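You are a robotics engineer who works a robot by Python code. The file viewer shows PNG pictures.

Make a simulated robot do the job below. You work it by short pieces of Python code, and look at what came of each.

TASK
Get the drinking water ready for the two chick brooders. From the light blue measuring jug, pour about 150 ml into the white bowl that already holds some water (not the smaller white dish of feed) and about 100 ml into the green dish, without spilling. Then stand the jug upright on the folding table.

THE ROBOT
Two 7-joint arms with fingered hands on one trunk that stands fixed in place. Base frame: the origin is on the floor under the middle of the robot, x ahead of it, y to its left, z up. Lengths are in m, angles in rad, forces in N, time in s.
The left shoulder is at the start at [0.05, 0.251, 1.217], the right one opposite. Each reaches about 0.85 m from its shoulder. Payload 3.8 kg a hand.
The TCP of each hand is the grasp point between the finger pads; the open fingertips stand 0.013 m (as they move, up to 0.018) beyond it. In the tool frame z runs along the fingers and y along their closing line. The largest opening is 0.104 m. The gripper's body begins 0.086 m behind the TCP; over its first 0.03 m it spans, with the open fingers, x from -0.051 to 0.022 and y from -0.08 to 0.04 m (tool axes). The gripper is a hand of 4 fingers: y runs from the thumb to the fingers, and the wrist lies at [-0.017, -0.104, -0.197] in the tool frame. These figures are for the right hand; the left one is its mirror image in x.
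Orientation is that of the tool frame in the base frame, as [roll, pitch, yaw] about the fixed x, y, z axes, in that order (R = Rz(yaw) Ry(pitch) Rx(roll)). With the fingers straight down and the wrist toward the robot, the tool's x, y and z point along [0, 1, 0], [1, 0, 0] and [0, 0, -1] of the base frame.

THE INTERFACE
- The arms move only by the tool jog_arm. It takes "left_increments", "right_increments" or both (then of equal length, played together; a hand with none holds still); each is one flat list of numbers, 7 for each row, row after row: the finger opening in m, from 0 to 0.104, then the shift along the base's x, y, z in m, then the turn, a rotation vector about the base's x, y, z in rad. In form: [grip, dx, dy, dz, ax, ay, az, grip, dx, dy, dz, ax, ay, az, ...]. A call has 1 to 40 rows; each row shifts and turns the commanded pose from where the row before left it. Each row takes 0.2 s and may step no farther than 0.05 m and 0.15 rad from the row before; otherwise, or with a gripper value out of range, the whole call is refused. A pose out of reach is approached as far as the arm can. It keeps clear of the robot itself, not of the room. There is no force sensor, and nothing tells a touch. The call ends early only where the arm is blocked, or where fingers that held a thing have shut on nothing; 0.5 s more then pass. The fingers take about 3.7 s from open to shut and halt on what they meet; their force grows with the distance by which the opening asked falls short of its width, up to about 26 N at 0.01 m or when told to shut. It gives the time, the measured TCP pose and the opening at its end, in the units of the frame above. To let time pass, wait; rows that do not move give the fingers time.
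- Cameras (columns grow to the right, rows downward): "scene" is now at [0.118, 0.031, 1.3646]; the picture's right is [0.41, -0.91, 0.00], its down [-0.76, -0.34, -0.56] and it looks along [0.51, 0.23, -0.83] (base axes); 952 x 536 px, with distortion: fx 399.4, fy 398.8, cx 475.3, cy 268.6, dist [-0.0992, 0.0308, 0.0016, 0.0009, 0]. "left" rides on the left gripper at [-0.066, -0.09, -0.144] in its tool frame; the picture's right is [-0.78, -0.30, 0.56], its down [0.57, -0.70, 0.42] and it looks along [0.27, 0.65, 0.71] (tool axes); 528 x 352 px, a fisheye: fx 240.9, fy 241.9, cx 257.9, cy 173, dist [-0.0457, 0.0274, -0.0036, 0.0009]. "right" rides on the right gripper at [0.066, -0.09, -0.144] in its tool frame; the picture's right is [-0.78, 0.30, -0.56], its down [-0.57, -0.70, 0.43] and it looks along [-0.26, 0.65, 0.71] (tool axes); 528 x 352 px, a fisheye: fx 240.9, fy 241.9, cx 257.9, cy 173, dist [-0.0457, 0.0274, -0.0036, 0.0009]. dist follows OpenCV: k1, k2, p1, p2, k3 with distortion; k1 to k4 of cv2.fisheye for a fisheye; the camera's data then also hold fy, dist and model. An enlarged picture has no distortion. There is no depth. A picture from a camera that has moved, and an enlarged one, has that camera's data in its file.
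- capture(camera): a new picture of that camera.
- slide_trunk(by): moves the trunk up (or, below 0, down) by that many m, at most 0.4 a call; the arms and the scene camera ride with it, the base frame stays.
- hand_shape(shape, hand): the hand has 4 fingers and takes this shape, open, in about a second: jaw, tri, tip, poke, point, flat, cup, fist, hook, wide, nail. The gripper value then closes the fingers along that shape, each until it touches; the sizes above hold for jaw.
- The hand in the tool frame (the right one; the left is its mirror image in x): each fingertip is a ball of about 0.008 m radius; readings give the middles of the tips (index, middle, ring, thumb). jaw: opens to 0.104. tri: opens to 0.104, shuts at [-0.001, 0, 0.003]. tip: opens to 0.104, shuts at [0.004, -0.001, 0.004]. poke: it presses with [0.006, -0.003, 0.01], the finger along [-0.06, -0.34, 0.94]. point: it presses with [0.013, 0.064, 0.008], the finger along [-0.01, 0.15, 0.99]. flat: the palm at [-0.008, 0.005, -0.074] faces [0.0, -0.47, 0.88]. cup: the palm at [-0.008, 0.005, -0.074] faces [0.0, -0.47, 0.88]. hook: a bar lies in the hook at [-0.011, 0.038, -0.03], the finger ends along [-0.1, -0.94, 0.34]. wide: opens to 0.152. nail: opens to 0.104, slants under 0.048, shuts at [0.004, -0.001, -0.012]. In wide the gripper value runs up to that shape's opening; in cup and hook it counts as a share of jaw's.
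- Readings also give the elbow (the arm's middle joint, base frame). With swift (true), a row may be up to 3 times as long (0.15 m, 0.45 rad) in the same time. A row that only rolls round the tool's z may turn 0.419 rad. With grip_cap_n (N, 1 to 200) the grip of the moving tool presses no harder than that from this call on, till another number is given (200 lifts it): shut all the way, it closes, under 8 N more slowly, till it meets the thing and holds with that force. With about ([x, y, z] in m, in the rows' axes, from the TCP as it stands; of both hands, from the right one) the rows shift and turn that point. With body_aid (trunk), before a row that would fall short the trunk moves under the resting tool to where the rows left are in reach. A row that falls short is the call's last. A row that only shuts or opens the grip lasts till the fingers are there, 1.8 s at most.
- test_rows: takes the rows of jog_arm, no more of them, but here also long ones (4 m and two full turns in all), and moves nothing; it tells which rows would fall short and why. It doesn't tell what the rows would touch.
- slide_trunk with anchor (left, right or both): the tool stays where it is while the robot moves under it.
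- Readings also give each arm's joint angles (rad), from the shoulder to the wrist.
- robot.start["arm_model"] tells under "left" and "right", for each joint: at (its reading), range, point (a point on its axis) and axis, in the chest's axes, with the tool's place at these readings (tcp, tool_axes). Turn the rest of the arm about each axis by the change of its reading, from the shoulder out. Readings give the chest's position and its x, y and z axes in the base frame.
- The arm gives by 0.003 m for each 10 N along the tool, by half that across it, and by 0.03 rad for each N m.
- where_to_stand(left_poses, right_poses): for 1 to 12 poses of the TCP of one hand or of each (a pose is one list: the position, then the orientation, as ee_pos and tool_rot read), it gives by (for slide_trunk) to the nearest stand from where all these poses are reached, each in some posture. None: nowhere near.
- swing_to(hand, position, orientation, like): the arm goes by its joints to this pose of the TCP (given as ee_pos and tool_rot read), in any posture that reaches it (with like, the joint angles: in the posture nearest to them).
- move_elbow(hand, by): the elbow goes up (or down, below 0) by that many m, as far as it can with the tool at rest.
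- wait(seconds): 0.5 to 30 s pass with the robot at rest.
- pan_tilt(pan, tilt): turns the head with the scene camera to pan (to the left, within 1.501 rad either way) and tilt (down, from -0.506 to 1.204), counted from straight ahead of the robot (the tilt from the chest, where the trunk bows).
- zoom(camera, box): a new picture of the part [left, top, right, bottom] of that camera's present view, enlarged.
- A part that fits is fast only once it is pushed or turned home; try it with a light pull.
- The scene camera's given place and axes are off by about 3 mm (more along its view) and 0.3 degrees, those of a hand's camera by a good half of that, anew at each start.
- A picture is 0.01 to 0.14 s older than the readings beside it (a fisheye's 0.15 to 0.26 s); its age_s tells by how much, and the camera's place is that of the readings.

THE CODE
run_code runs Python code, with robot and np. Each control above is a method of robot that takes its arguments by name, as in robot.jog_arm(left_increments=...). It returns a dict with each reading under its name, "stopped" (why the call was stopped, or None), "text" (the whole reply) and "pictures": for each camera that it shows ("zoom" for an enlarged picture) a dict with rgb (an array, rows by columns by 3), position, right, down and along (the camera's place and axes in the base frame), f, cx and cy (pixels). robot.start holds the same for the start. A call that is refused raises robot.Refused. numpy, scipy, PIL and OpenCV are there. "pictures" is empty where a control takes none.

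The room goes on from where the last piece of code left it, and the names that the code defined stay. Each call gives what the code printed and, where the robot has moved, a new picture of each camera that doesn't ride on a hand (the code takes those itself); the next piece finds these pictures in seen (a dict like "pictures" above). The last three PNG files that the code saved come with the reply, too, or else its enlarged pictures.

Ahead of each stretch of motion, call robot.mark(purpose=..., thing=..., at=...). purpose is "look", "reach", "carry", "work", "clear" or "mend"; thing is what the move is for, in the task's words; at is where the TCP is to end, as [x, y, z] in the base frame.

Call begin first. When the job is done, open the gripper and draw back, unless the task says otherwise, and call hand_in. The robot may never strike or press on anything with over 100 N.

Request:
begin()

```text
The code runs in /workdir/runs/start0.
time: 0.0
left_ee_pos: [0.4063, 0.4363, 1.1417]
left_tool_rot: [-3.139, 0.001, 1.569]
left_width: 0.1035
left_shape: jaw
left_fingertips: [[-0.0124, 0.0585, 0.0025], [0.0105, 0.0596, 0.0039], [0.0346, 0.0604, -0.0002], [-0.0003, -0.0601, 0.0018]]
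left_joint angles: [0.195, 1.381, 0.463, 2.164, 1.393, -1.597, 0.501]
left_elbow: [0.0831, 0.568, 1.174]
right_ee_pos: [0.5965, -0.0333, 1.1377]
right_tool_rot: [-3.139, 0.002, 1.569]
right_width: 0.1039
right_shape: jaw
right_fingertips: [[0.0119, 0.0594, 0.0032], [-0.0113, 0.0602, 0.0043], [-0.0345, 0.0579, 0.0006], [-0.001, -0.0601, 0.0007]]
right_joint angles: [1.539, 0.195, -1.028, 1.494, 0.784, -1.778, 0.998]
right_elbow: [0.3705, -0.2872, 1.1952]
trunk travel left (down, up): [-0.369, 0.387]
chest position: [0.0343, 0.0017, 1.2179]
chest axes: [[0.9965, -0.0003, -0.0833], [0.0002, 1.0, -0.0014], [0.0833, 0.0014, 0.9965]]
head pan, tilt: [0.422, 0.977]
at 0 s; pictures: scene
```

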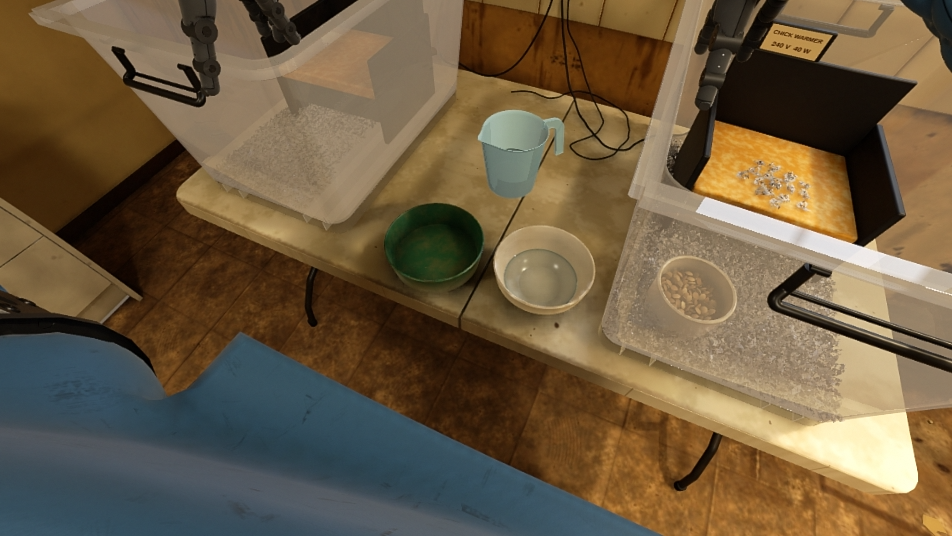

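```python
import json, cv2
from PIL import Image
print(robot.start.keys())
print(robot.start['arm_model'])
p=robot.start['pictures']['scene']
print({k:v for k,v in p.items() if k!='rgb'})
Z={}
for n,b in dict(jug=[455,95,585,210],bowls=[370,185,610,325],all=[330,60,680,340]).items():
    r=robot.zoom(camera='scene',box=b)
    Z[n]=r['pictures']['zoom']
    print({k:v for k,v in Z[n].items() if k!='rgb'},Z[n]['rgb'].shape)
    Image.fromarray(Z[n]['rgb']).save(n+'.png')
```

```text
dict_keys(['stopped', 'text', 'time', 'left_ee_pos', 'left_tool_rot', 'left_width', 'left_shape', 'left_fingertips', 'left_joint angles', 'left_elbow', 'right_ee_pos', 'right_tool_rot', 'right_width', 'right_shape', 'right_fingertips', 'right_joint angles', 'right_elbow', 'trunk travel left (down, up)', 'chest position', 'chest axes', 'head pan, tilt', 'pictures', 'arm_model'])
{'left': {'at': [0.19583, 1.38143, 0.46199, 2.16491, 1.39242, -1.59767, 0.50056], 'range': [[-1.15192, 2.96706], [-0.40143, 2.56563], [-2.56563, 2.56563], [0.03491, 2.51327], [-2.86234, 2.86234], [-2.00713, 2.00713], [-3.00197, 3.00197]], 'point': [[0.0161, 0.18, 0.0009], [0.0161, 0.249, 0.001], [0.0197, 0.344, -0.0167], [0.0515, 0.5682, -0.0402], [0.1259, 0.5478, 0.023], [0.2543, 0.4504, 0.1454], [0.2911, 0.4505, 0.1044]], 'axis': [[0.0001, -1.0, -0.0014], [0.9803, -0.0002, 0.1977], [-0.0371, -0.9824, 0.1832], [0.6107, -0.1674, -0.774], [-0.6346, 0.4811, -0.6048], [-0.3578, -0.8766, -0.3218], [-0.6677, -0.0008, 0.7444]], 'slides': [False, False, False, False, False, False, False], 'tcp': [0.3752, 0.4339, -0.0416], 'tool_axes': [[0.0006, 1.0, 0.0016], [0.9964, -0.0007, 0.0853], [0.0853, 0.0015, -0.9964]]}, 'right': {'at': [1.53868, 0.196, -1.02835, 1.49365, 0.78313, -1.77849, 0.99833], 'range': [[-1.15192, 2.96706], [-0.40143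, 2.56563], [-2.56563, 2.56563], [0.03491, 2.51327], [-2.86234, 2.86234], [-2.00713, 2.00713], [-3.00197, 3.00197]], 'point': [[0.0162, -0.1833, 0.0004], [0.0162, -0.2523, 0.0003], [0.111, -0.2712, -0.0025], [0.3376, -0.2903, 0.0062], [0.3906, -0.2196, 0.0526], [0.4425, -0.0533, 0.1555], [0.4792, -0.0532, 0.1146]], 'axis': [[0.0001, -1.0, -0.0014], [-0.029, 0.0014, -0.9996], [0.9804, -0.1947, -0.0287], [-0.0756, -0.5075, 0.8583], [0.2567, 0.8219, 0.5086], [0.6262, -0.5422, 0.5603], [0.6675, 0.0015, -0.7446]], 'slides': [False, False, False, False, False, False, False], 'tcp': [0.5633, -0.0362, -0.0314], 'tool_axes': [[-0.0005, 1.0, 0.0016], [0.9964, 0.0004, 0.085], [0.085, 0.0016, -0.9964]]}}
{'position': array([0.118 , 0.031 , 1.3646]), 'right': array([ 0.41  , -0.9121,  0.    ]), 'down': array([-0.7578, -0.3406, -0.5565]), 'along': array([ 0.5076,  0.2282, -0.8309]), 'f': 399.4, 'cx': 475.3, 'cy': 268.6, 'fy': 398.8, 'dist': array([-0.0992,  0.0308,  0.0016,  0.0009,  0.    ]), 'model': 'radial', 'age_s': 0.125}
{'position': array([0.118 , 0.031 , 1.3646]), 'right': array([ 0.41  , -0.9121,  0.    ]), 'down': array([-0.7578, -0.3406, -0.5565]), 'along': array([ 0.5076,  0.2282, -0.8309]), 'f': 1787.8, 'cx': 270.4, 'cy': 800.0, 'age_s': 0.125} (537, 952, 3)
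{'position': array([0.118 , 0.031 , 1.3646]), 'right': array([ 0.41  , -0.9121,  0.    ]), 'down': array([-0.7578, -0.3406, -0.5565]), 'along': array([ 0.5076,  0.2282, -0.8309]), 'f': 1506.9, 'cx': 419.0, 'cy': 321.3, 'age_s': 0.125} (537, 952, 3)
{'position': array([0.118 , 0.031 , 1.3646]), 'right': array([ 0.41  , -0.9121,  0.    ]), 'down': array([-0.7578, -0.3406, -0.5565]), 'along': array([ 0.5076,  0.2282, -0.8309]), 'f': 730.9, 'cx': 417.8, 'cy': 402.6, 'age_s': 0.125} (537, 952, 3)
at 0 s; pictures: jug.png, bowls.png, all.png
```

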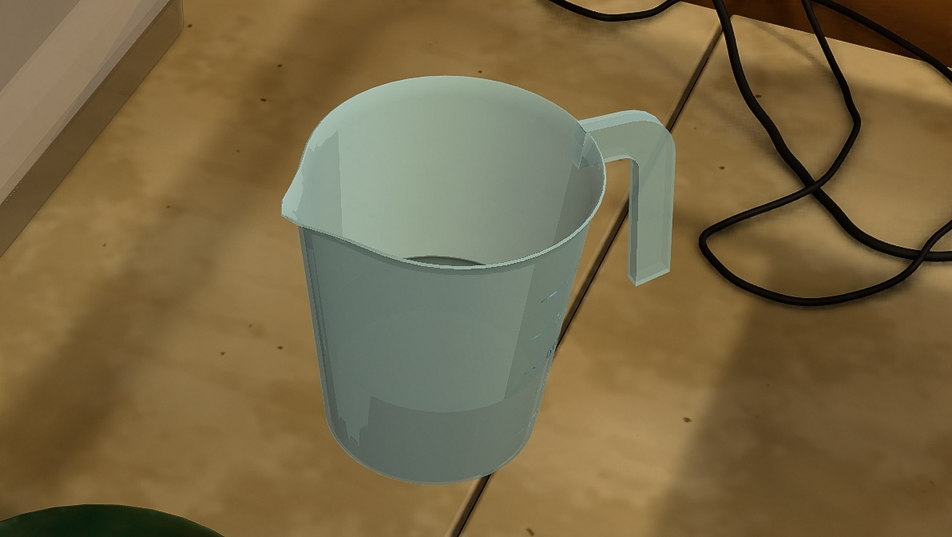

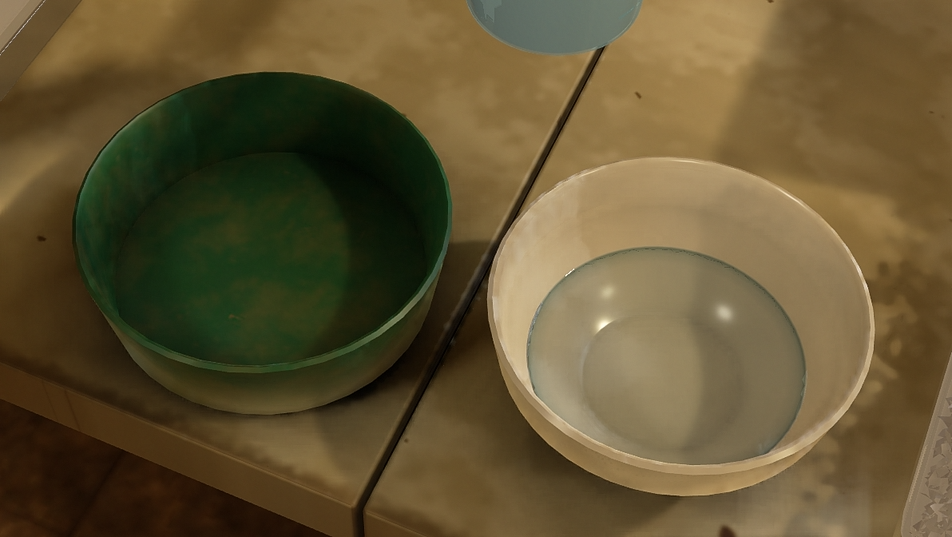

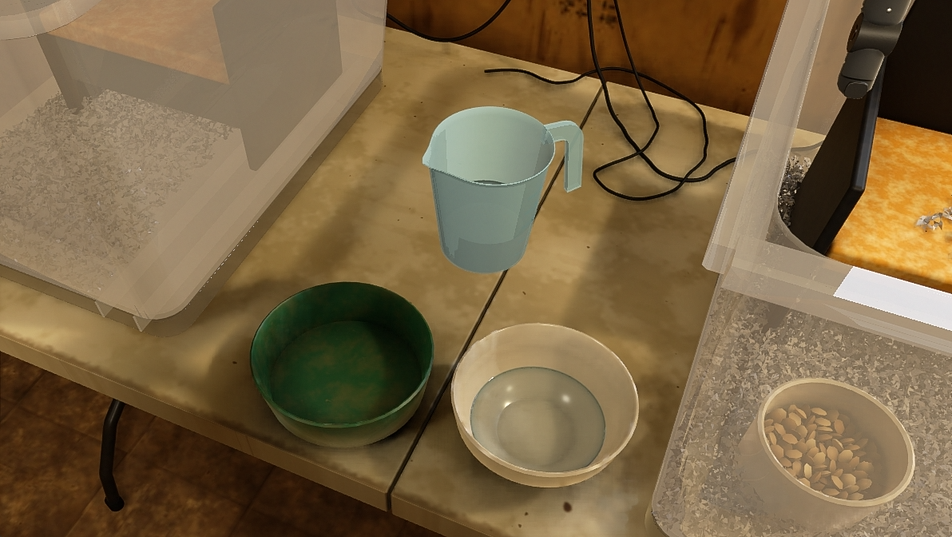

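```python
H0={}
for c in ['left','right']:
    r=robot.capture(camera=c)
    H0[c]=r['pictures'][c]
    print({k:v for k,v in H0[c].items() if k!='rgb'})
    Image.fromarray(H0[c]['rgb']).resize((1056,704),Image.LANCZOS).save(c+'.png')
S0=robot.start['pictures']['scene']
Image.fromarray(S0['rgb']).resize((1904,1072),Image.LANCZOS).save('s.png')
```

```text
{'position': array([0.318 , 0.3709, 1.2861]), 'right': array([-0.2972, -0.7765, -0.5556]), 'down': array([-0.7011,  0.5725, -0.4252]), 'along': array([ 0.6483,  0.2632, -0.7145]), 'f': 240.9, 'cx': 257.9, 'cy': 173.0, 'fy': 241.9, 'dist': array([-0.0457,  0.0274, -0.0036,  0.0009]), 'model': 'fisheye', 'age_s': 0.201}
{'position': array([0.5052, 0.0334, 1.2803]), 'right': array([ 0.2971, -0.7742,  0.5589]), 'down': array([-0.7007, -0.5744, -0.4232]), 'along': array([ 0.6486, -0.2659, -0.7131]), 'f': 240.9, 'cx': 257.9, 'cy': 173.0, 'fy': 241.9, 'dist': array([-0.0457,  0.0274, -0.0036,  0.0009]), 'model': 'fisheye', 'age_s': 0.238}
at 0 s; pictures: left.png, right.png, s.png
```

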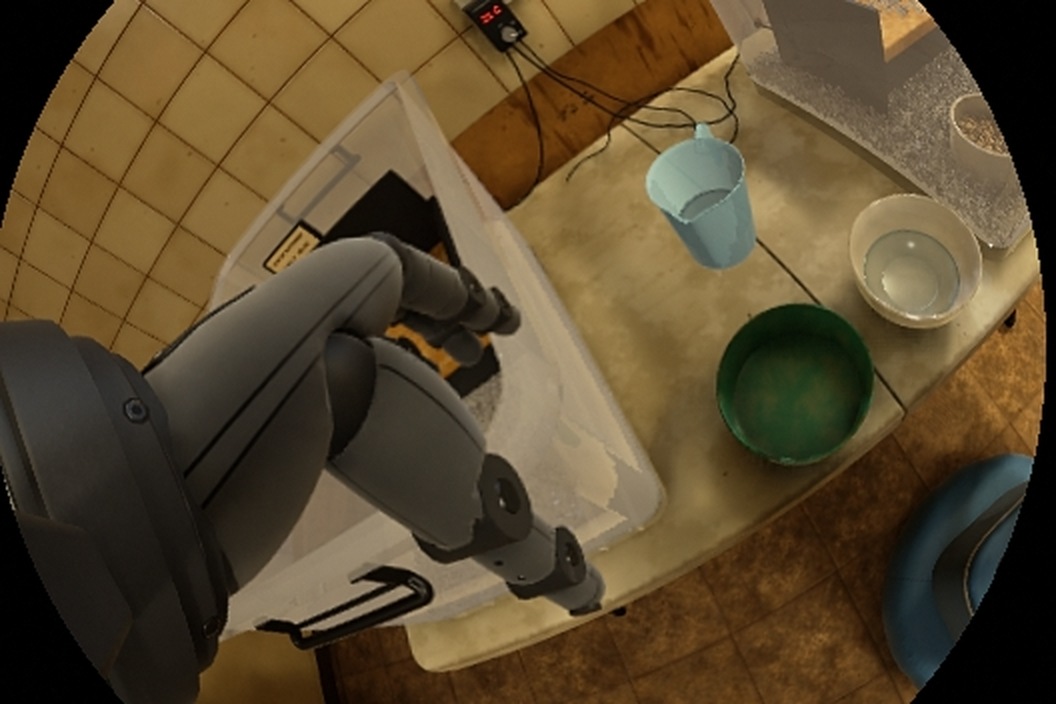

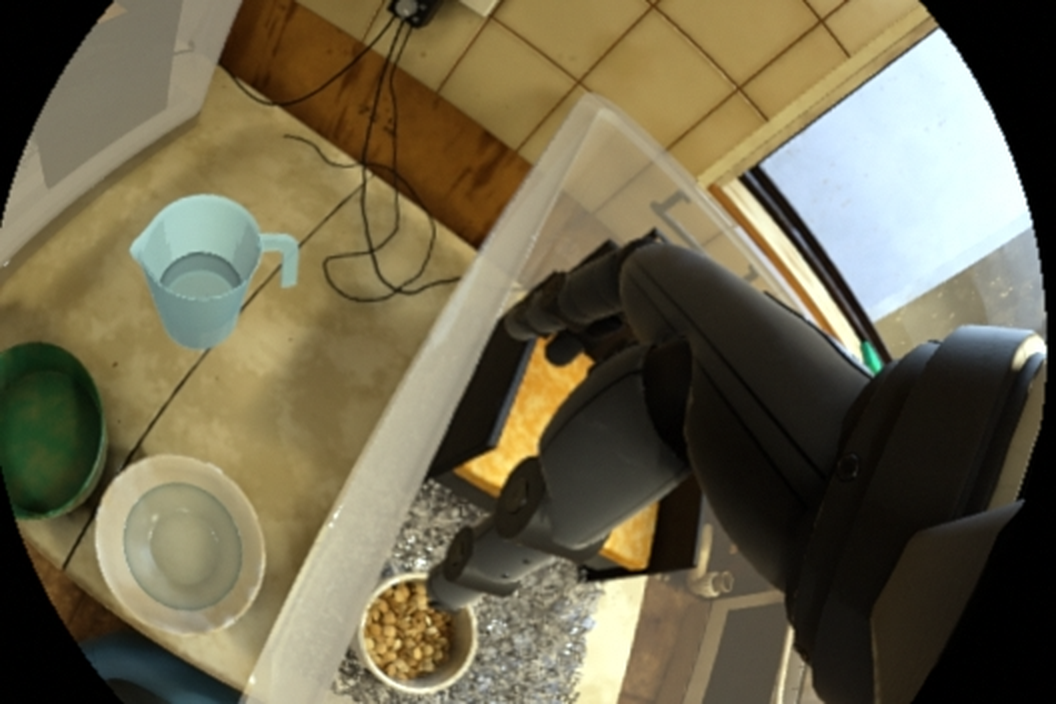

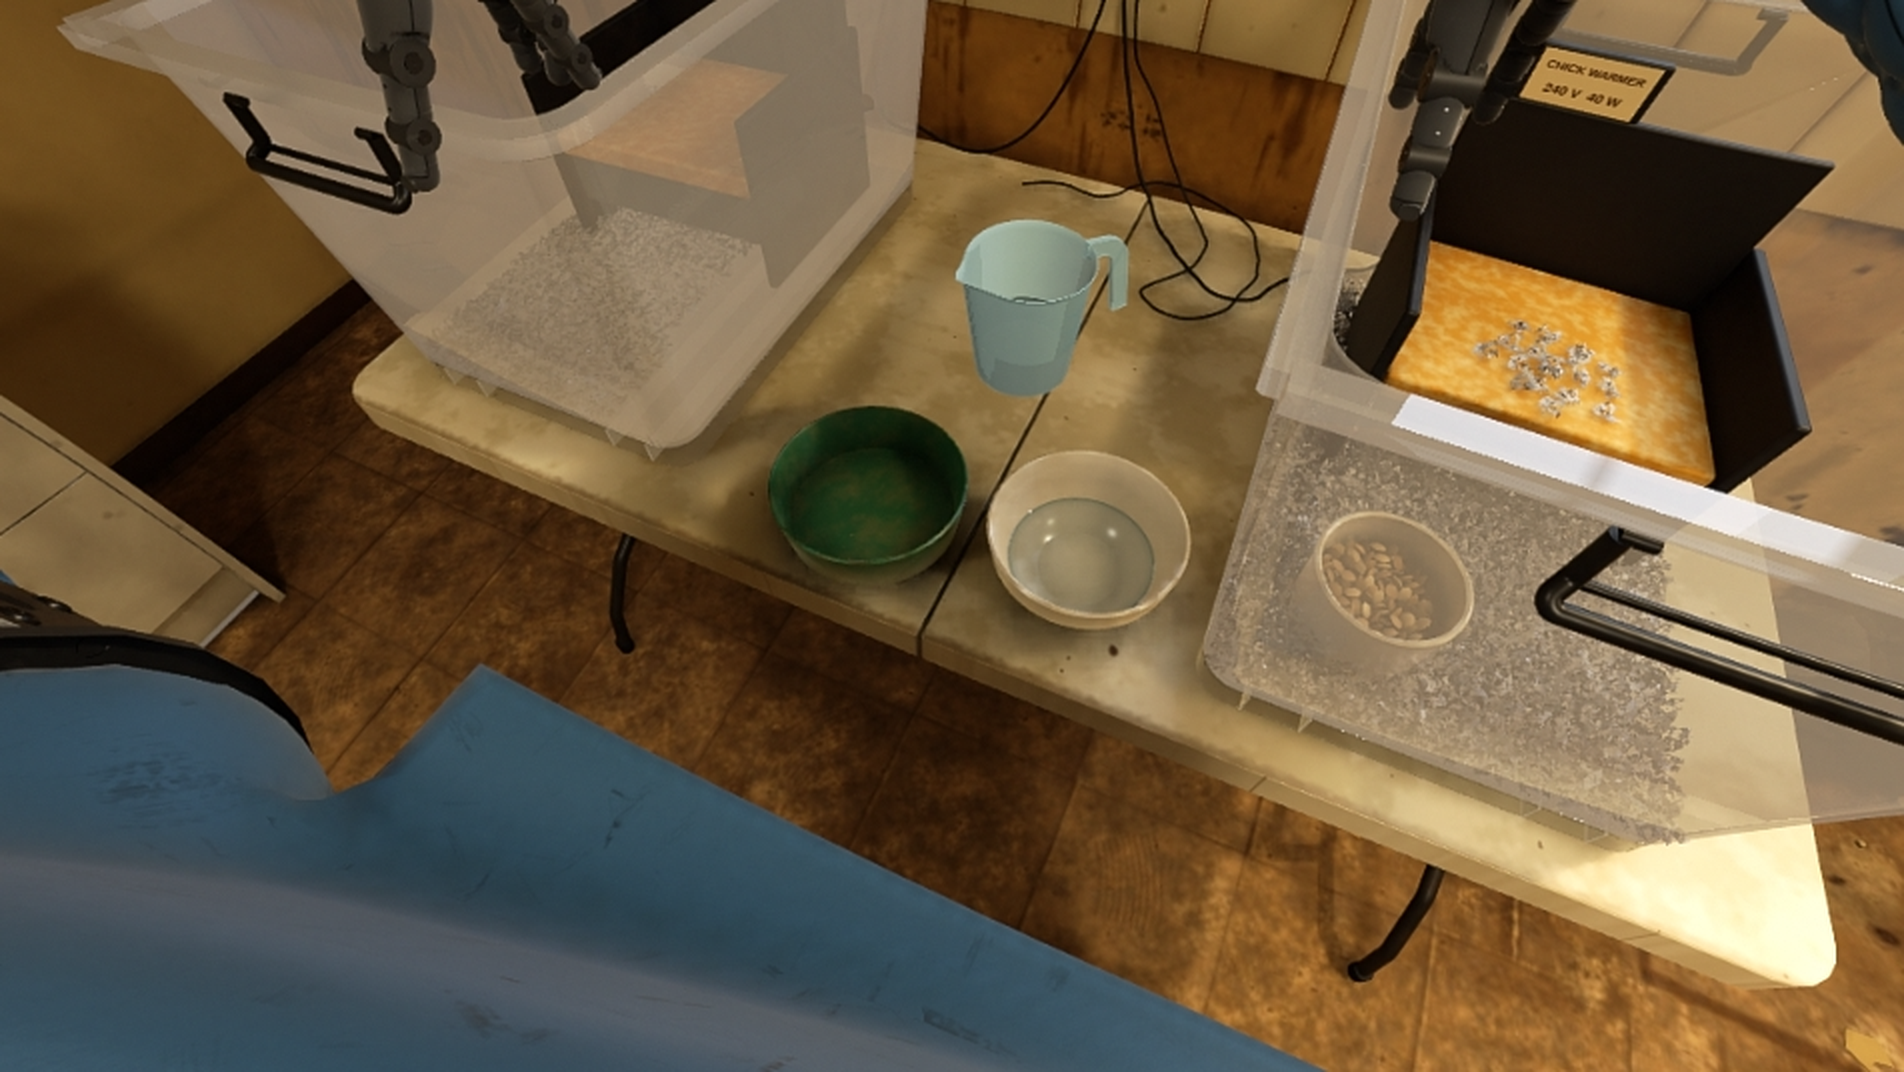

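```python
def zm(cam,box,name):
    r=robot.zoom(camera=cam,box=box); p=r['pictures']['zoom']; Z[name]=p
    Image.fromarray(p['rgb']).save(name+'.png')
    print(name,{k:v for k,v in p.items() if k!='rgb'},p['rgb'].shape)
    return p
zm('left',[305,55,395,140],'Ljug');zm('right',[55,90,160,180],'Rjug');zm('left',[350,90,500,240],'Lbowls')
```

```text
Ljug {'position': array([0.318 , 0.3709, 1.2861]), 'right': array([-0.2972, -0.7765, -0.5556]), 'down': array([-0.7011,  0.5725, -0.4252]), 'along': array([ 0.6483,  0.2632, -0.7145]), 'f': 1002.4, 'cx': -200.2, 'cy': 645.6, 'age_s': 0.201} (528, 528, 3)
Rjug {'position': array([0.5052, 0.0334, 1.2803]), 'right': array([ 0.2971, -0.7742,  0.5589]), 'down': array([-0.7007, -0.5744, -0.4232]), 'along': array([ 0.6486, -0.2659, -0.7131]), 'f': 656.1, 'cx': 812.5, 'cy': 416.3, 'age_s': 0.238} (528, 528, 3)
Lbowls {'position': array([0.318 , 0.3709, 1.2861]), 'right': array([-0.2972, -0.7765, -0.5556]), 'down': array([-0.7011,  0.5725, -0.4252]), 'along': array([ 0.6483,  0.2632, -0.7145]), 'f': 382.3, 'cx': -155.0, 'cy': 288.9, 'age_s': 0.201} (528, 528, 3)
at 0 s; pictures: Ljug.png, Rjug.png, Lbowls.png
```

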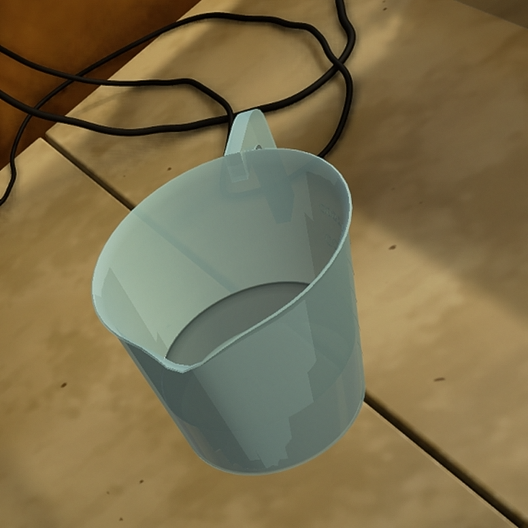

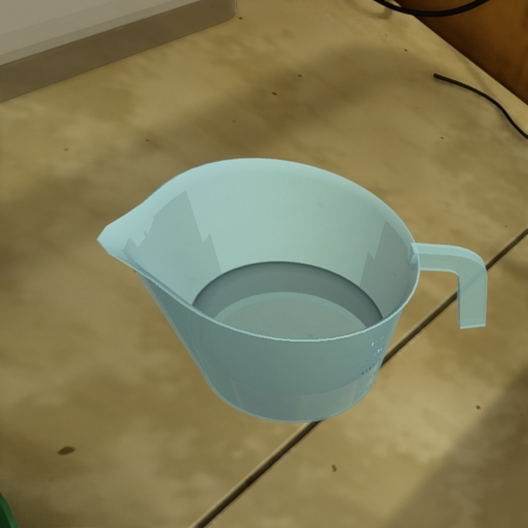

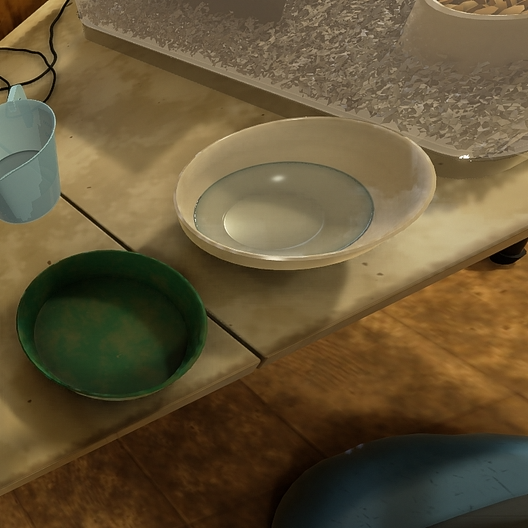

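```python
from scipy.optimize import least_squares
from scipy.spatial.transform import Rotation as Rot
np.set_printoptions(precision=4,suppress=True,linewidth=150)
def Rc(p): return np.array([p['right'],p['down'],p['along']])
def K(p): return np.array([[p['f'],0,p['cx']],[0,p.get('fy',p['f']),p['cy']],[0,0,1.]])
def ray(p,uv):
    uv=np.array(uv,float).reshape(-1,1,2)
    m=p.get('model')
    if m=='fisheye': n=cv2.fisheye.undistortPoints(uv,K(p),np.array(p['dist']))
    elif m=='radial': n=cv2.undistortPointsIter(uv,K(p),np.array(p['dist']),None,None,(3,100,1e-9))
    else: n=cv2.undistortPoints(uv,K(p),None)
    n=n.reshape(-1,2); d=np.c_[n,np.ones(len(n))]@Rc(p)
    d/=np.linalg.norm(d,axis=1)[:,None]
    return d
def proj(p,X):
    X=np.array(X,float).reshape(-1,3); c=(X-p['position'])@Rc(p).T
    m=p.get('model')
    if m=='fisheye': return cv2.fisheye.projectPoints(c.reshape(-1,1,3),np.zeros(3),np.zeros(3),K(p),np.array(p['dist']))[0].reshape(-1,2)
    if m=='radial': return cv2.projectPoints(c,np.zeros(3),np.zeros(3),K(p),np.array(p['dist']))[0].reshape(-1,2)
    return c[:,:2]/c[:,2:]*p['f']+[p['cx'],p['cy']]
def tri(*obs):
    A=np.zeros((3,3));b=np.zeros(3)
    for p,uv in obs:
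        d=ray(p,uv)[0];M=np.eye(3)-np.outer(d,d);A+=M;b+=M@p['position']
    X=np.linalg.solve(A,b)
    return X,[round(float(np.linalg.norm(np.cross(X-p['position'],ray(p,uv)[0]))),4) for p,uv in obs]
def onz(p,uv,z):
    d=ray(p,uv);t=(z-p['position'][2])/d[:,2];return p['position']+d*t[:,None]
print('spout',tri((Z['jug'],(282,211)),(Z['Ljug'],(178,371)),(Z['Rjug'],(99,238))))
print('handle bottom',tri((Z['jug'],(669,271)),(Z['Rjug'],(485,326))))
print('cord end',tri((Z['all'],(485,71)),(Z['Rjug'],(434,76)),(H0['left'],(284,90))))
print('seam front',tri((Z['bowls'],(360,509)),(Z['Lbowls'],(262,358)),(H0['right'],(32,283))))
print('speck',tri((Z['jug'],(687,420)),(Z['Ljug'],(439,379)),(Z['Rjug'],(334,468))))
print('speck',tri((Z['jug'],(722,168)),(Z['Ljug'],(392,247)),(Z['Rjug'],(478,407))))
print('speck',tri((Z['jug'],(279,66)),(Z['Rjug'],(300,75))))
print('speck',tri((Z['jug'],(263,100)),(Z['Rjug'],(275,94))))
print('seam back',tri((Z['jug'],(722,28)),(Z['Ljug'],(44,137))))
zm('scene',[474,103,570,203],'jug2');zm('right',[40,220,140,325],'Rw');zm('scene',[515,135,550,185],'marks')
```

```text
spout (array([0.6775, 0.2769, 0.8853]), [0.0021, 0.0021, 0.004])
handle bottom (array([0.8089, 0.1357, 0.8053]), [0.0008, 0.0008])
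cord end (array([1.0476, 0.343 , 0.7583]), [0.0014, 0.0038, 0.0024])
seam front (array([0.3964, 0.1837, 0.7361]), [0.0023, 0.0019, 0.0019])
speck (array([0.678 , 0.1347, 0.7937]), [0.0508, 0.0389, 0.0148])
speck (array([0.7327, 0.1197, 0.86  ]), [0.0496, 0.048, 0.0296])
speck (array([0.9505, 0.3983, 0.752 ]), [0.0021, 0.0021])
speck (array([0.9178, 0.3932, 0.752 ]), [0.0025, 0.0025])
seam back (array([1.1183, 0.1849, 0.7382]), [0.0027, 0.0027])
jug2 {'position': array([0.118 , 0.031 , 1.3646]), 'right': array([ 0.41  , -0.9121,  0.    ]), 'down': array([-0.7578, -0.3406, -0.5565]), 'along': array([ 0.5076,  0.2282, -0.8309]), 'f': 2061.3, 'cx': 229.7, 'cy': 876.7, 'age_s': 0.125} (537, 952, 3)
Rw {'position': array([0.5052, 0.0334, 1.2803]), 'right': array([ 0.2971, -0.7742,  0.5589]), 'down': array([-0.7007, -0.5744, -0.4232]), 'along': array([ 0.6486, -0.2659, -0.7131]), 'f': 273.9, 'cx': 587.4, 'cy': -59.7, 'age_s': 0.238} (528, 528, 3)
marks {'position': array([0.118 , 0.031 , 1.3646]), 'right': array([ 0.41  , -0.9121,  0.    ]), 'down': array([-0.7578, -0.3406, -0.5565]), 'along': array([ 0.5076,  0.2282, -0.8309]), 'f': 4140.1, 'cx': -124.0, 'cy': 1409.5, 'age_s': 0.125} (537, 952, 3)
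at 0 s; pictures: jug2.png, Rw.png, marks.png
```

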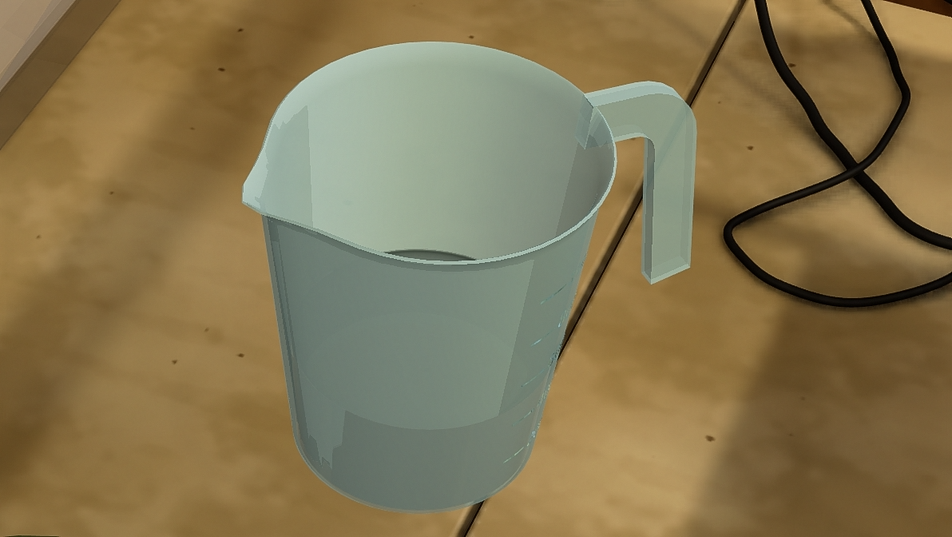

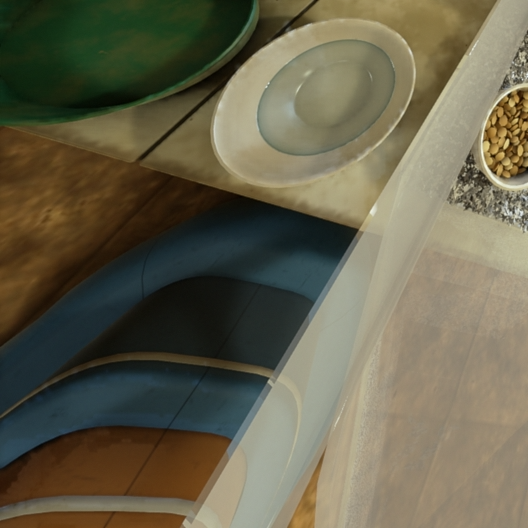

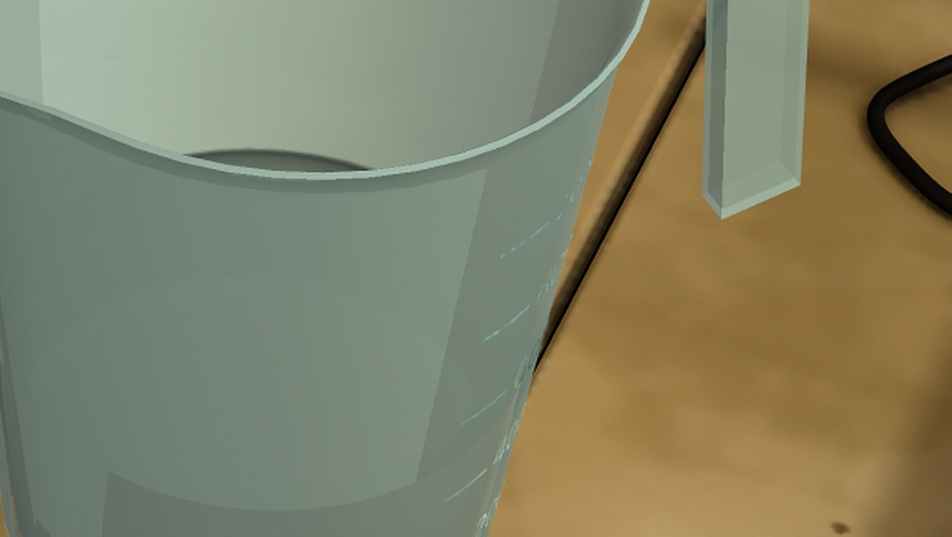

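```python
for n,pts in dict(jug=[(279,66),(263,100),(190,26),(480,72),(222,353),(280,348),(687,420),(722,168),(758,96),(530,532),(168,207)],Rjug=[(300,75),(275,94),(241,18),(334,468),(478,407),(66,450),(148,140),(66,149),(207,121)],Ljug=[(439,379),(392,247),(64,385),(384,7),(197,499)],bowls=[(638,95),(41,238),(724,533),(406,440)],Lbowls=[(365,264),(379,274),(29,401),(88,186),(232,376)],all=[(567,507),(526,513),(525,293),(589,248),(215,357)]).items():
    print(n)
    for q,X in zip(pts,onz(Z[n],pts,0.745)): print('  ',q,X)
```

```text
jug
   (279, 66) [0.9621 0.405  0.745 ]
   (263, 100) [0.9292 0.4003 0.745 ]
   (190, 26) [0.9763 0.4686 0.745 ]
   (480, 72) [1.0041 0.2975 0.745 ]
   (222, 353) [0.7324 0.3338 0.745 ]
   (280, 348) [0.7476 0.3088 0.745 ]
   (687, 420) [0.7825 0.1076 0.745 ]
   (722, 168) [0.9769 0.1465 0.745 ]
   (758, 96) [1.0476 0.146  0.745 ]
   (530, 532) [0.6823 0.1527 0.745 ]
   (168, 207) [0.8231 0.4082 0.745 ]
Rjug
   (300, 75) [0.955  0.4006 0.745 ]
   (275, 94) [0.9217 0.395  0.745 ]
   (241, 18) [0.9679 0.4632 0.745 ]
   (334, 468) [0.6799 0.151  0.745 ]
   (478, 407) [0.7788 0.1073 0.745 ]
   (66, 450) [0.6124 0.262  0.745 ]
   (148, 140) [0.8177 0.403  0.745 ]
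   (66, 149) [0.7764 0.4197 0.745 ]
   (207, 121) [0.8608 0.3979 0.745 ]
Ljug
   (439, 379) [0.6833 0.1534 0.745 ]
   (392, 247) [0.7834 0.1088 0.745 ]
   (64, 385) [0.8604 0.3058 0.745 ]
   (384, 7) [ 0.9679 -0.0198  0.745 ]
   (197, 499) [0.7106 0.2914 0.745 ]
bowls
   (638, 95) [0.6826 0.1527 0.745 ]
   (41, 238) [0.4639 0.3995 0.745 ]
   (724, 533) [0.448  0.0281 0.745 ]
   (406, 440) [0.4328 0.1792 0.745 ]
Lbowls
   (365, 264) [0.4267 0.0595 0.745 ]
   (379, 274) [0.4136 0.0612 0.745 ]
   (29, 401) [0.4645 0.3989 0.745 ]
   (88, 186) [0.6859 0.1527 0.745 ]
   (232, 376) [0.3919 0.2163 0.745 ]
all
   (567, 507) [0.4468 0.0265 0.745 ]
   (526, 513) [0.4253 0.0593 0.745 ]
   (525, 293) [0.6828 0.1516 0.745 ]
   (589, 248) [0.7817 0.1062 0.745 ]
   (215, 357) [0.4613 0.4221 0.745 ]
at 0 s; pictures: none, as the robot has not moved
```

```python
camof=lambda n:'left' if n[0]=='L' else ('right' if n[0]=='R' else 'scene')
def adj(p,e):
    q=dict(p);R=Rot.from_rotvec(e[3:]).as_matrix()
    q['position']=p['position']+e[:3]
    for k in('right','down','along'): q[k]=R@p[k]
    return q
tp=[[('jug',(279,66)),('Rjug',(300,75))],[('jug',(263,100)),('Rjug',(275,94))],[('jug',(190,26)),('Rjug',(241,18))],
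[('jug',(530,532)),('Rjug',(334,468)),('Ljug',(439,379)),('bowls',(638,95))],[('jug',(687,420)),('Rjug',(478,407)),('Ljug',(392,247))],
[('jug',(168,207)),('Rjug',(148,140))],[('bowls',(41,238)),('Lbowls',(29,401))],[('all',(526,513)),('Lbowls',(365,264))]]
circ={
'jrim':[('jug2',[(433,41),(350,56),(300,86),(520,55),(570,81),(615,150),(601,208),(560,241),(500,261),(440,265)]),('Ljug',[(93,290),(106,243),(150,196),(200,166),(290,149),(335,168),(352,205),(338,255),(300,300)]),('Rjug',[(250,158),(200,166),(320,168),(380,198),(419,262),(400,313),(360,334),(300,340),(250,334)])],
'jbase':[('jug2',[(305,464),(330,490),(370,508),(420,514),(470,506),(505,487),(526,462)]),('Ljug',[(205,463),(230,472),(260,474),(300,465),(335,445),(358,418)]),('Rjug',[(230,405),(260,417),(295,422),(330,417),(358,404)])],
'jwat':[('jug2',[(390,252),(425,249),(470,257)]),('Ljug',[(168,355),(190,322),(230,294),(270,282),(305,282)]),('Rjug',[(196,298),(220,274),(275,261),(330,272),(365,294),(381,315)])],
'grim':[('bowls',[(73,230),(90,165),(150,106),(270,71),(370,93),(430,146),(453,215),(432,290),(370,345),(250,373),(160,353),(95,298)]),('Lbowls',[(16,320),(40,274),(105,250),(170,270),(207,322),(185,374),(115,398),(50,377)])],
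'wrim':[('bowls',[(487,295),(510,228),(570,178),(660,157),(760,178),(840,240),(875,330),(850,405),(780,460),(690,475),(590,449),(515,380)]),('Lbowls',[(175,198),(200,152),(300,117),(390,130),(436,180),(400,232),(290,263),(210,246)]),('Rw',[(211,130),(240,70),(340,19),(400,35),(415,75),(380,140),(280,187),(225,168)])],
'wwat':[('bowls',[(527,355),(545,298),(590,261),(650,247),(720,260),(780,305),(806,375),(795,425)]),('Lbowls',[(193,213),(220,180),(285,162),(345,174),(374,207),(355,242)]),('Rw',[(258,120),(285,67),(350,40),(394,75),(365,130),(295,155)])]}
names=list(circ)
c0={'jrim':[.72,.23,.88,.055],'jbase':[.72,.23,.745,.045],'jwat':[.72,.23,.8,.05],'grim':[.49,.28,.8,.08],'wrim':[.5,.1,.81,.08],'wwat':[.5,.1,.77,.06]}
ci={'scene':0,'left':1,'right':2}
sig=np.array([[.003]*3+[.005]*3,[.002]*3+[.004]*3,[.002]*3+[.004]*3])
def res(x,show=False):
    E=x[:18].reshape(3,6);zt=x[18];r=[(E/sig).ravel()]
    P={n:adj(Z[n],E[ci[camof(n)]]) for n in Z}
    for i,o in enumerate(tp):
        X=np.array([onz(P[n],uv,zt)[0] for n,uv in o]); r.append(((X-X.mean(0))[:,:2]/0.0007).ravel())
    for i,k in enumerate(names):
        c=x[19+4*i:23+4*i]
        for n,pts in circ[k]:
            X=onz(P[n],pts,c[2]);d=np.linalg.norm(X[:,:2]-c[:2],axis=1)-c[3];r.append(d/0.0007)
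            if show: print(k,n,np.round(d*1000,1))
    r.append([(x[25]-zt-0.001)/0.001]); r.append((x[19:21]-x[23:25])/.0005); r.append((x[19:21]-x[27:29])/.0005)
    return np.concatenate(r)
x0=np.r_[np.zeros(18),.745,np.concatenate([c0[k] for k in names])]
s=least_squares(res,x0,loss='soft_l1');res(s.x,True)
E=s.x[:18].reshape(3,6);print(E,s.x[18])
cov=np.linalg.inv(s.jac.T@s.jac);sd=np.sqrt(np.diag(cov));print(sd[18])
C={k:s.x[19+4*i:23+4*i] for i,k in enumerate(names)}
for i,k in enumerate(names):print(k,C[k],sd[19+4*i:23+4*i])
P={n:adj(Z[n],E[ci[camof(n)]]) for n in Z}
print('spout',tri((P['jug'],(282,211)),(P['Ljug'],(178,371)),(P['Rjug'],(99,238))))
print('handle bottom',tri((P['jug'],(669,271)),(P['Rjug'],(485,326))),tri((P['jug'],(636,286)),(P['Rjug'],(461,328))))
```

```text
jrim jug2 [ 0.8 -0.2 -0.9  1.   0.5 -0.7  0.3  0.2  0.2  0.2]
jrim Ljug [-0.5  0.5 -0.5 -0.5  0.1 -0.2 -0.3 -0.1  0.5]
jrim Rjug [ 0.  -0.   0.1  0.4 -0.7  0.7  0.2 -1.  -0.3]
jbase jug2 [ 0.4  0.8  0.3 -0.5 -0.3 -0.3 -0.1]
jbase Ljug [ 0.8 -0.7 -1.  -0.5  0.4  0.8]
jbase Rjug [ 0.4 -0.6 -0.5 -0.1  0.9]
jwat jug2 [-0.7  0.1 -0. ]
jwat Ljug [-0.4  0.1  0.4  0.2  0.2]
jwat Rjug [ 0.2  0.8  0.2 -0.9 -0.8  0.1]
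grim bowls [-0.1  0.7  0.2  0.6  0.2 -0.9 -0.1  1.6  1.3 -0.  -0.1 -0.6]
grim Lbowls [ 0.3 -0.5  0.  -3.  -0.1  0.5 -0.1 -2. ]
wrim bowls [ 0.6  0.3 -0.1  0.  -0.1 -0.4  0.3 -0.3  0.   0.   0.3 -0.8]
wrim Lbowls [-1.1  0.6  1.4  0.1  0.3 -0.5  1.4  1.2]
wrim Rw [-0.1 -1.4 -1.5  0.4 -0.1 -2.4 -0.  -0. ]
wwat bowls [0.4 0.2 0.1 0.2 0.4 0.2 0.2 1.2]
wwat Lbowls [ 1.2 -0.3  0.1 -0.4  0.3  0.3]
wwat Rw [-0.8 -1.8 -0.8 -1.  -1.2  0.1]
[[-0.0007  0.0008 -0.0052 -0.0023  0.0005  0.0012]
 [ 0.0001 -0.001  -0.0005  0.0044  0.0054  0.0005]
 [ 0.0002  0.0006  0.0028 -0.0011  0.0016 -0.0014]] 0.7375900955119786
0.005218731485676774
jrim [0.7346 0.2238 0.8794 0.0641] [0.0036 0.0021 0.0041 0.0006]
jbase [0.7347 0.224  0.7406 0.0506] [0.0036 0.0022 0.0051 0.0007]
jwat [0.7339 0.2237 0.7918 0.0518] [0.0037 0.0022 0.0048 0.0007]
grim [0.4898 0.2796 0.7919 0.0901] [0.0022 0.0022 0.0046 0.0007]
wrim [0.4997 0.0793 0.8211 0.083 ] [0.0022 0.002  0.0044 0.0007]
wwat [0.4997 0.0792 0.7779 0.0631] [0.0023 0.002  0.0049 0.0006]
spout (array([0.6783, 0.2784, 0.8801]), [0.0001, 0.001, 0.001])
handle bottom (array([0.8193, 0.1384, 0.7903]), [0.0001, 0.0001]) (array([0.8083, 0.1506, 0.7856]), [0.0, 0.0])
at 0 s; pictures: none, as the robot has not moved
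```

```python
S=adj(S0,E[0]);HL=adj(H0['left'],E[1]);HR=adj(H0['right'],E[2]);ZT=0.7376
def line2(p,a,b,q,pts):
    n=np.cross(ray(p,a)[0],ray(p,b)[0]);d=ray(q,pts);t=((p['position']-q['position'])@n)/(d@n);return q['position']+d*t[:,None]
print('Rbin rim left edge via right cam / scene (ill-conditioned)',line2(S,(629,194),(681,0),HR,[(122,345),(170,250),(230,150),(292,47)]))
for z in (1.0,1.03,1.06,1.09):
    print(z,onz(S,[(629,194),(681,0),(700,198),(950,272)],z),onz(HR,[(122,345),(170,250),(230,150),(292,47)],z))
print('Rbin base',onz(S,[(601,330),(620,348),(830,420)],ZT+.01),onz(HL,[(372,42),(440,88),(500,128)],ZT))
print('Lbin base',onz(S,[(327,229),(345,224),(456,95),(210,180)],ZT),onz(HL,[(332,250),(255,105)],ZT))
for z in (1.0,1.03,1.06,1.09):
    print(z,onz(S,[(30,14),(230,62),(270,60),(400,0),(270,78)],z),onz(HL,[(203,36),(250,200),(112,125)],z))
zm('scene',[0,0,480,270],'binL');zm('scene',[560,0,952,380],'binR');zm('left',[100,20,350,340],'LbinL')
```

```text
Rbin rim left edge via right cam / scene (ill-conditioned) [[0.4754 0.0136 1.1369]
 [0.5318 0.0193 1.1817]
 [0.5605 0.0241 1.2232]
 [0.66   0.0264 1.2303]]
1.0 [[ 0.52   -0.0003  1.    ]
 [ 1.1819  0.0099  1.    ]
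 [ 0.5537 -0.0865  1.    ]
 [ 0.5623 -0.3774  1.    ]] [[ 0.4473 -0.0055  1.    ]
 [ 0.5791 -0.0072  1.    ]
 [ 0.7659 -0.0128  1.    ]
 [ 1.3345 -0.0068  1.    ]]
1.03 [[ 0.4864  0.0024  1.03  ]
 [ 1.0931  0.0117  1.03  ]
 [ 0.5173 -0.0766  1.03  ]
 [ 0.5251 -0.3433  1.03  ]] [[ 0.4535 -0.0013  1.03  ]
 [ 0.5713 -0.0028  1.03  ]
 [ 0.7383 -0.0078  1.03  ]
 [ 1.2466 -0.0025  1.03  ]]
1.06 [[ 0.4528  0.0051  1.06  ]
 [ 1.0042  0.0136  1.06  ]
 [ 0.4808 -0.0667  1.06  ]
 [ 0.488  -0.3091  1.06  ]] [[ 0.4597  0.0029  1.06  ]
 [ 0.5635  0.0015  1.06  ]
 [ 0.7107 -0.0029  1.06  ]
 [ 1.1588  0.0018  1.06  ]]
1.09 [[ 0.4191  0.0078  1.09  ]
 [ 0.9153  0.0154  1.09  ]
 [ 0.4444 -0.0569  1.09  ]
 [ 0.4508 -0.275   1.09  ]] [[0.4658 0.0071 1.09  ]
 [0.5557 0.0059 1.09  ]
 [0.6831 0.0021 1.09  ]
 [1.0709 0.0061 1.09  ]]
Rbin base [[ 0.464  -0.0458  0.7476]
 [ 0.445  -0.0834  0.7476]
 [ 0.46   -0.4203  0.7476]] [[ 0.9951 -0.0462  0.7376]
 [ 0.6558 -0.0362  0.7376]
 [ 0.4465 -0.068   0.7376]]
Lbin base [[0.4605 0.5168 0.7376]
 [0.4867 0.4901 0.7376]
 [0.9926 0.483  0.7376]
 [0.4688 0.8655 0.7376]] [[0.4766 0.4782 0.7376]
 [1.1115 0.4723 0.7376]]
1.0 [[0.5489 1.2979 1.    ]
 [0.5653 0.7223 1.    ]
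 [0.5972 0.6539 1.    ]
 [0.9046 0.5642 1.    ]
 [0.5495 0.6106 1.    ]] [[1.4821 0.4612 1.    ]
 [0.5385 0.5065 1.    ]
 [1.6587 1.269  1.    ]]
1.03 [[0.5129 1.1922 1.03  ]
 [0.5279 0.6647 1.03  ]
 [0.5571 0.6019 1.03  ]
 [0.8388 0.5198 1.03  ]
 [0.5134 0.5623 1.03  ]] [[1.3598 0.4516 1.03  ]
 [0.5154 0.4922 1.03  ]
 [1.5179 1.1745 1.03  ]]
1.06 [[0.4768 1.0865 1.06  ]
 [0.4905 0.607  1.06  ]
 [0.5171 0.55   1.06  ]
 [0.7731 0.4753 1.06  ]
 [0.4773 0.514  1.06  ]] [[1.2376 0.442  1.06  ]
 [0.4922 0.4778 1.06  ]
 [1.3771 1.0801 1.06  ]]
1.09 [[0.4408 0.9808 1.09  ]
 [0.4531 0.5494 1.09  ]
 [0.477  0.4981 1.09  ]
 [0.7074 0.4309 1.09  ]
 [0.4412 0.4657 1.09  ]] [[1.1153 0.4324 1.09  ]
 [0.4691 0.4635 1.09  ]
 [1.2363 0.9856 1.09  ]]
binL {'position': array([0.118 , 0.031 , 1.3646]), 'right': array([ 0.41  , -0.9121,  0.    ]), 'down': array([-0.7578, -0.3406, -0.5565]), 'along': array([ 0.5076,  0.2282, -0.8309]), 'f': 726.7, 'cx': 943.2, 'cy': 532.6, 'age_s': 0.125} (537, 952, 3)
binR {'position': array([0.118 , 0.031 , 1.3646]), 'right': array([ 0.41  , -0.9121,  0.    ]), 'down': array([-0.7578, -0.3406, -0.5565]), 'along': array([ 0.5076,  0.2282, -0.8309]), 'f': 522.3, 'cx': 263.3, 'cy': 380.3, 'age_s': 0.125} (537, 952, 3)
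LbinL {'position': array([0.318 , 0.3709, 1.2861]), 'right': array([-0.2972, -0.7765, -0.5556]), 'down': array([-0.7011,  0.5725, -0.4252]), 'along': array([ 0.6483,  0.2632, -0.7145]), 'f': 264.7, 'cx': 330.9, 'cy': 246.4, 'age_s': 0.201} (528, 528, 3)
at 0 s; pictures: binL.png, binR.png, LbinL.png
```

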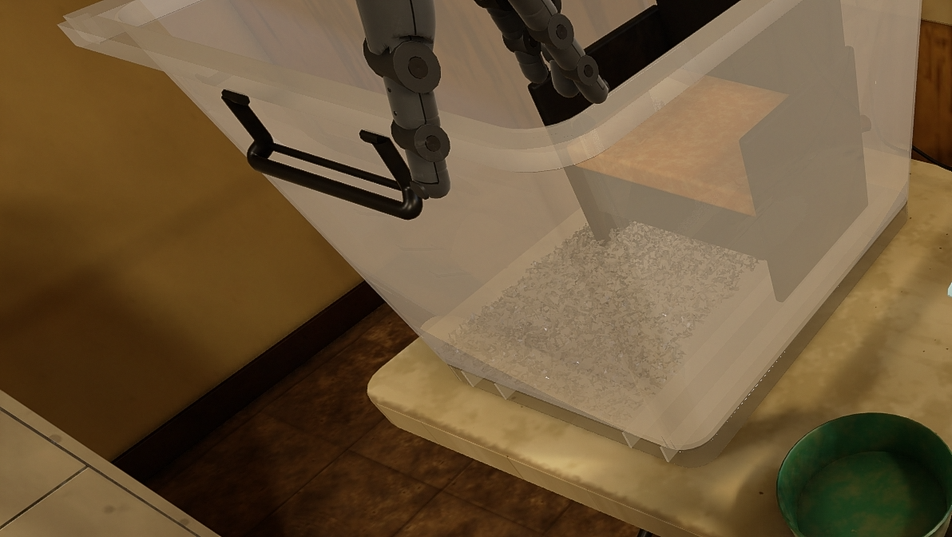

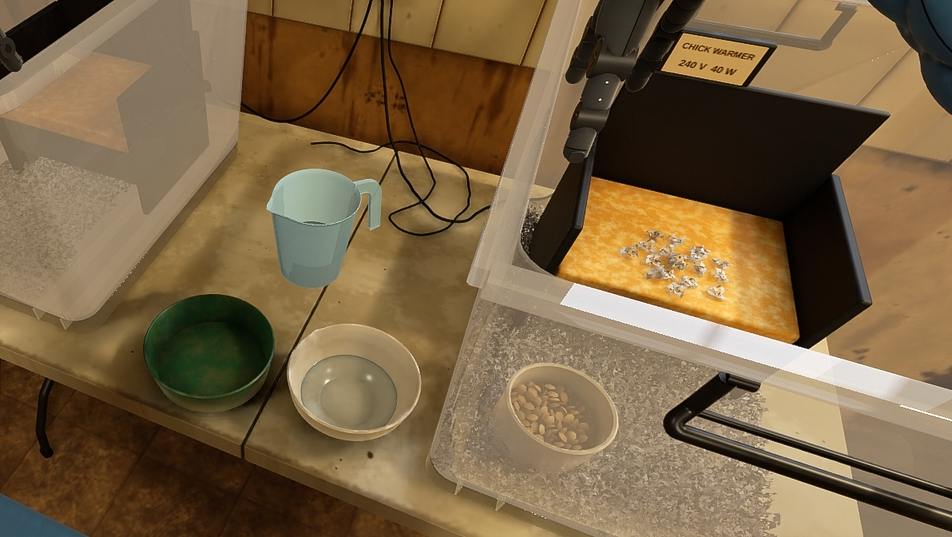

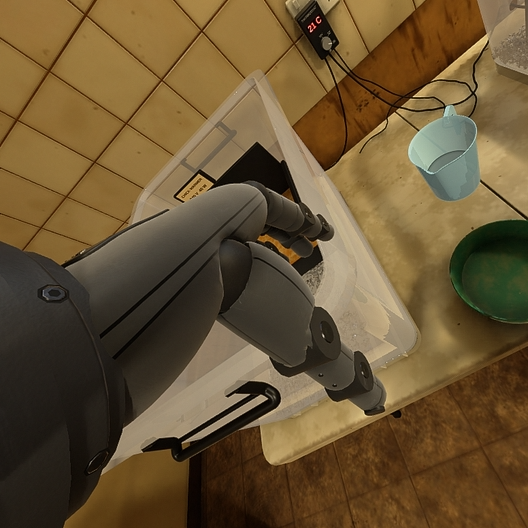

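```python
AM=robot.start['arm_model']
def fk(side,q,chest):
    m=AM[side];cp,cR=chest
    R=np.eye(3);t=np.zeros(3);pts=[];axs=[]
    for i in range(7):
        p=np.array(m['point'][i]);a=np.array(m['axis'][i]);a=a/np.linalg.norm(a)
        pts.append(R@p+t);axs.append(R@a)
        Ri=Rot.from_rotvec(a*(q[i]-m['at'][i])).as_matrix()
        t=R@(p-Ri@p)+t;R=R@Ri
    tcp=R@np.array(m['tcp'])+t;T=R@np.array(m['tool_axes']).T
    return cp+cR@tcp,cR@T,cp+np.array(pts)@cR.T,np.array(axs)@cR.T
def chest_of(r): return np.array(r['chest position']),np.array(r['chest axes']).T
st=robot.start
for sd_ in('left','right'):
    a=fk(sd_,st[sd_+'_joint angles'],chest_of(st));print(a[0],a[1],a[2])
def Rtool(head,pitch,roll=0):
    h,p=np.radians([head,pitch])
    z=np.array([np.cos(h)*np.cos(p),np.sin(h)*np.cos(p),-np.sin(p)]);y=np.array([-np.sin(h),np.cos(h),0]);x=np.cross(y,z)
    return np.c_[x,y,z]@Rot.from_euler('z',roll,degrees=True).as_matrix()
rpy=lambda R:Rot.from_matrix(R).as_euler('xyz')
mat=lambda e:Rot.from_euler('xyz',e).as_matrix()
J=np.array([0.7346,0.2238])
for h in(-20,0,10,20,30,40,50):
    R=Rtool(h,24);p=np.r_[J,0.812];w=p+R@[.017,-.104,-.197]
    r=robot.where_to_stand(left_poses=[list(np.r_[p,rpy(R)])])
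    print(h,w,r['text'])
```

```text
[0.4049 0.4355 1.1446] [[ 0.0002  1.      0.0023]
 [ 1.     -0.0002 -0.0018]
 [-0.0017  0.0023 -1.    ]] [[0.0505 0.1817 1.2172]
 [0.0505 0.2507 1.2172]
 [0.0526 0.3457 1.1991]
 [0.0823 0.5698 1.1726]
 [0.1618 0.5496 1.2294]
 [0.3    0.4526 1.341 ]
 [0.3332 0.4525 1.297 ]]
[ 0.5927 -0.0339  1.14  ] [[-0.0024  1.      0.0018]
 [ 1.      0.0024  0.001 ]
 [ 0.0011  0.0018 -1.    ]] [[ 0.0504 -0.1816  1.2172]
 [ 0.0504 -0.2506  1.2172]
 [ 0.1447 -0.2694  1.2066]
 [ 0.3712 -0.2884  1.1965]
 [ 0.4278 -0.2176  1.2383]
 [ 0.4879 -0.0511  1.3364]
 [ 0.521  -0.051   1.2925]]
-20 [0.5234 0.19   0.8766] by: -0.2
0 [0.5477 0.1198 0.8766] by: -0.2
10 [0.5686 0.0889 0.8766] by: -0.2
20 [0.5946 0.0622 0.8766] by: -0.2
30 [0.6248 0.0403 0.8766] by: -0.2
40 [0.6583 0.024  0.8766] by: -0.3
50 [0.6941 0.0138 0.8766] by: -0.3
at 0 s; pictures: scene
```

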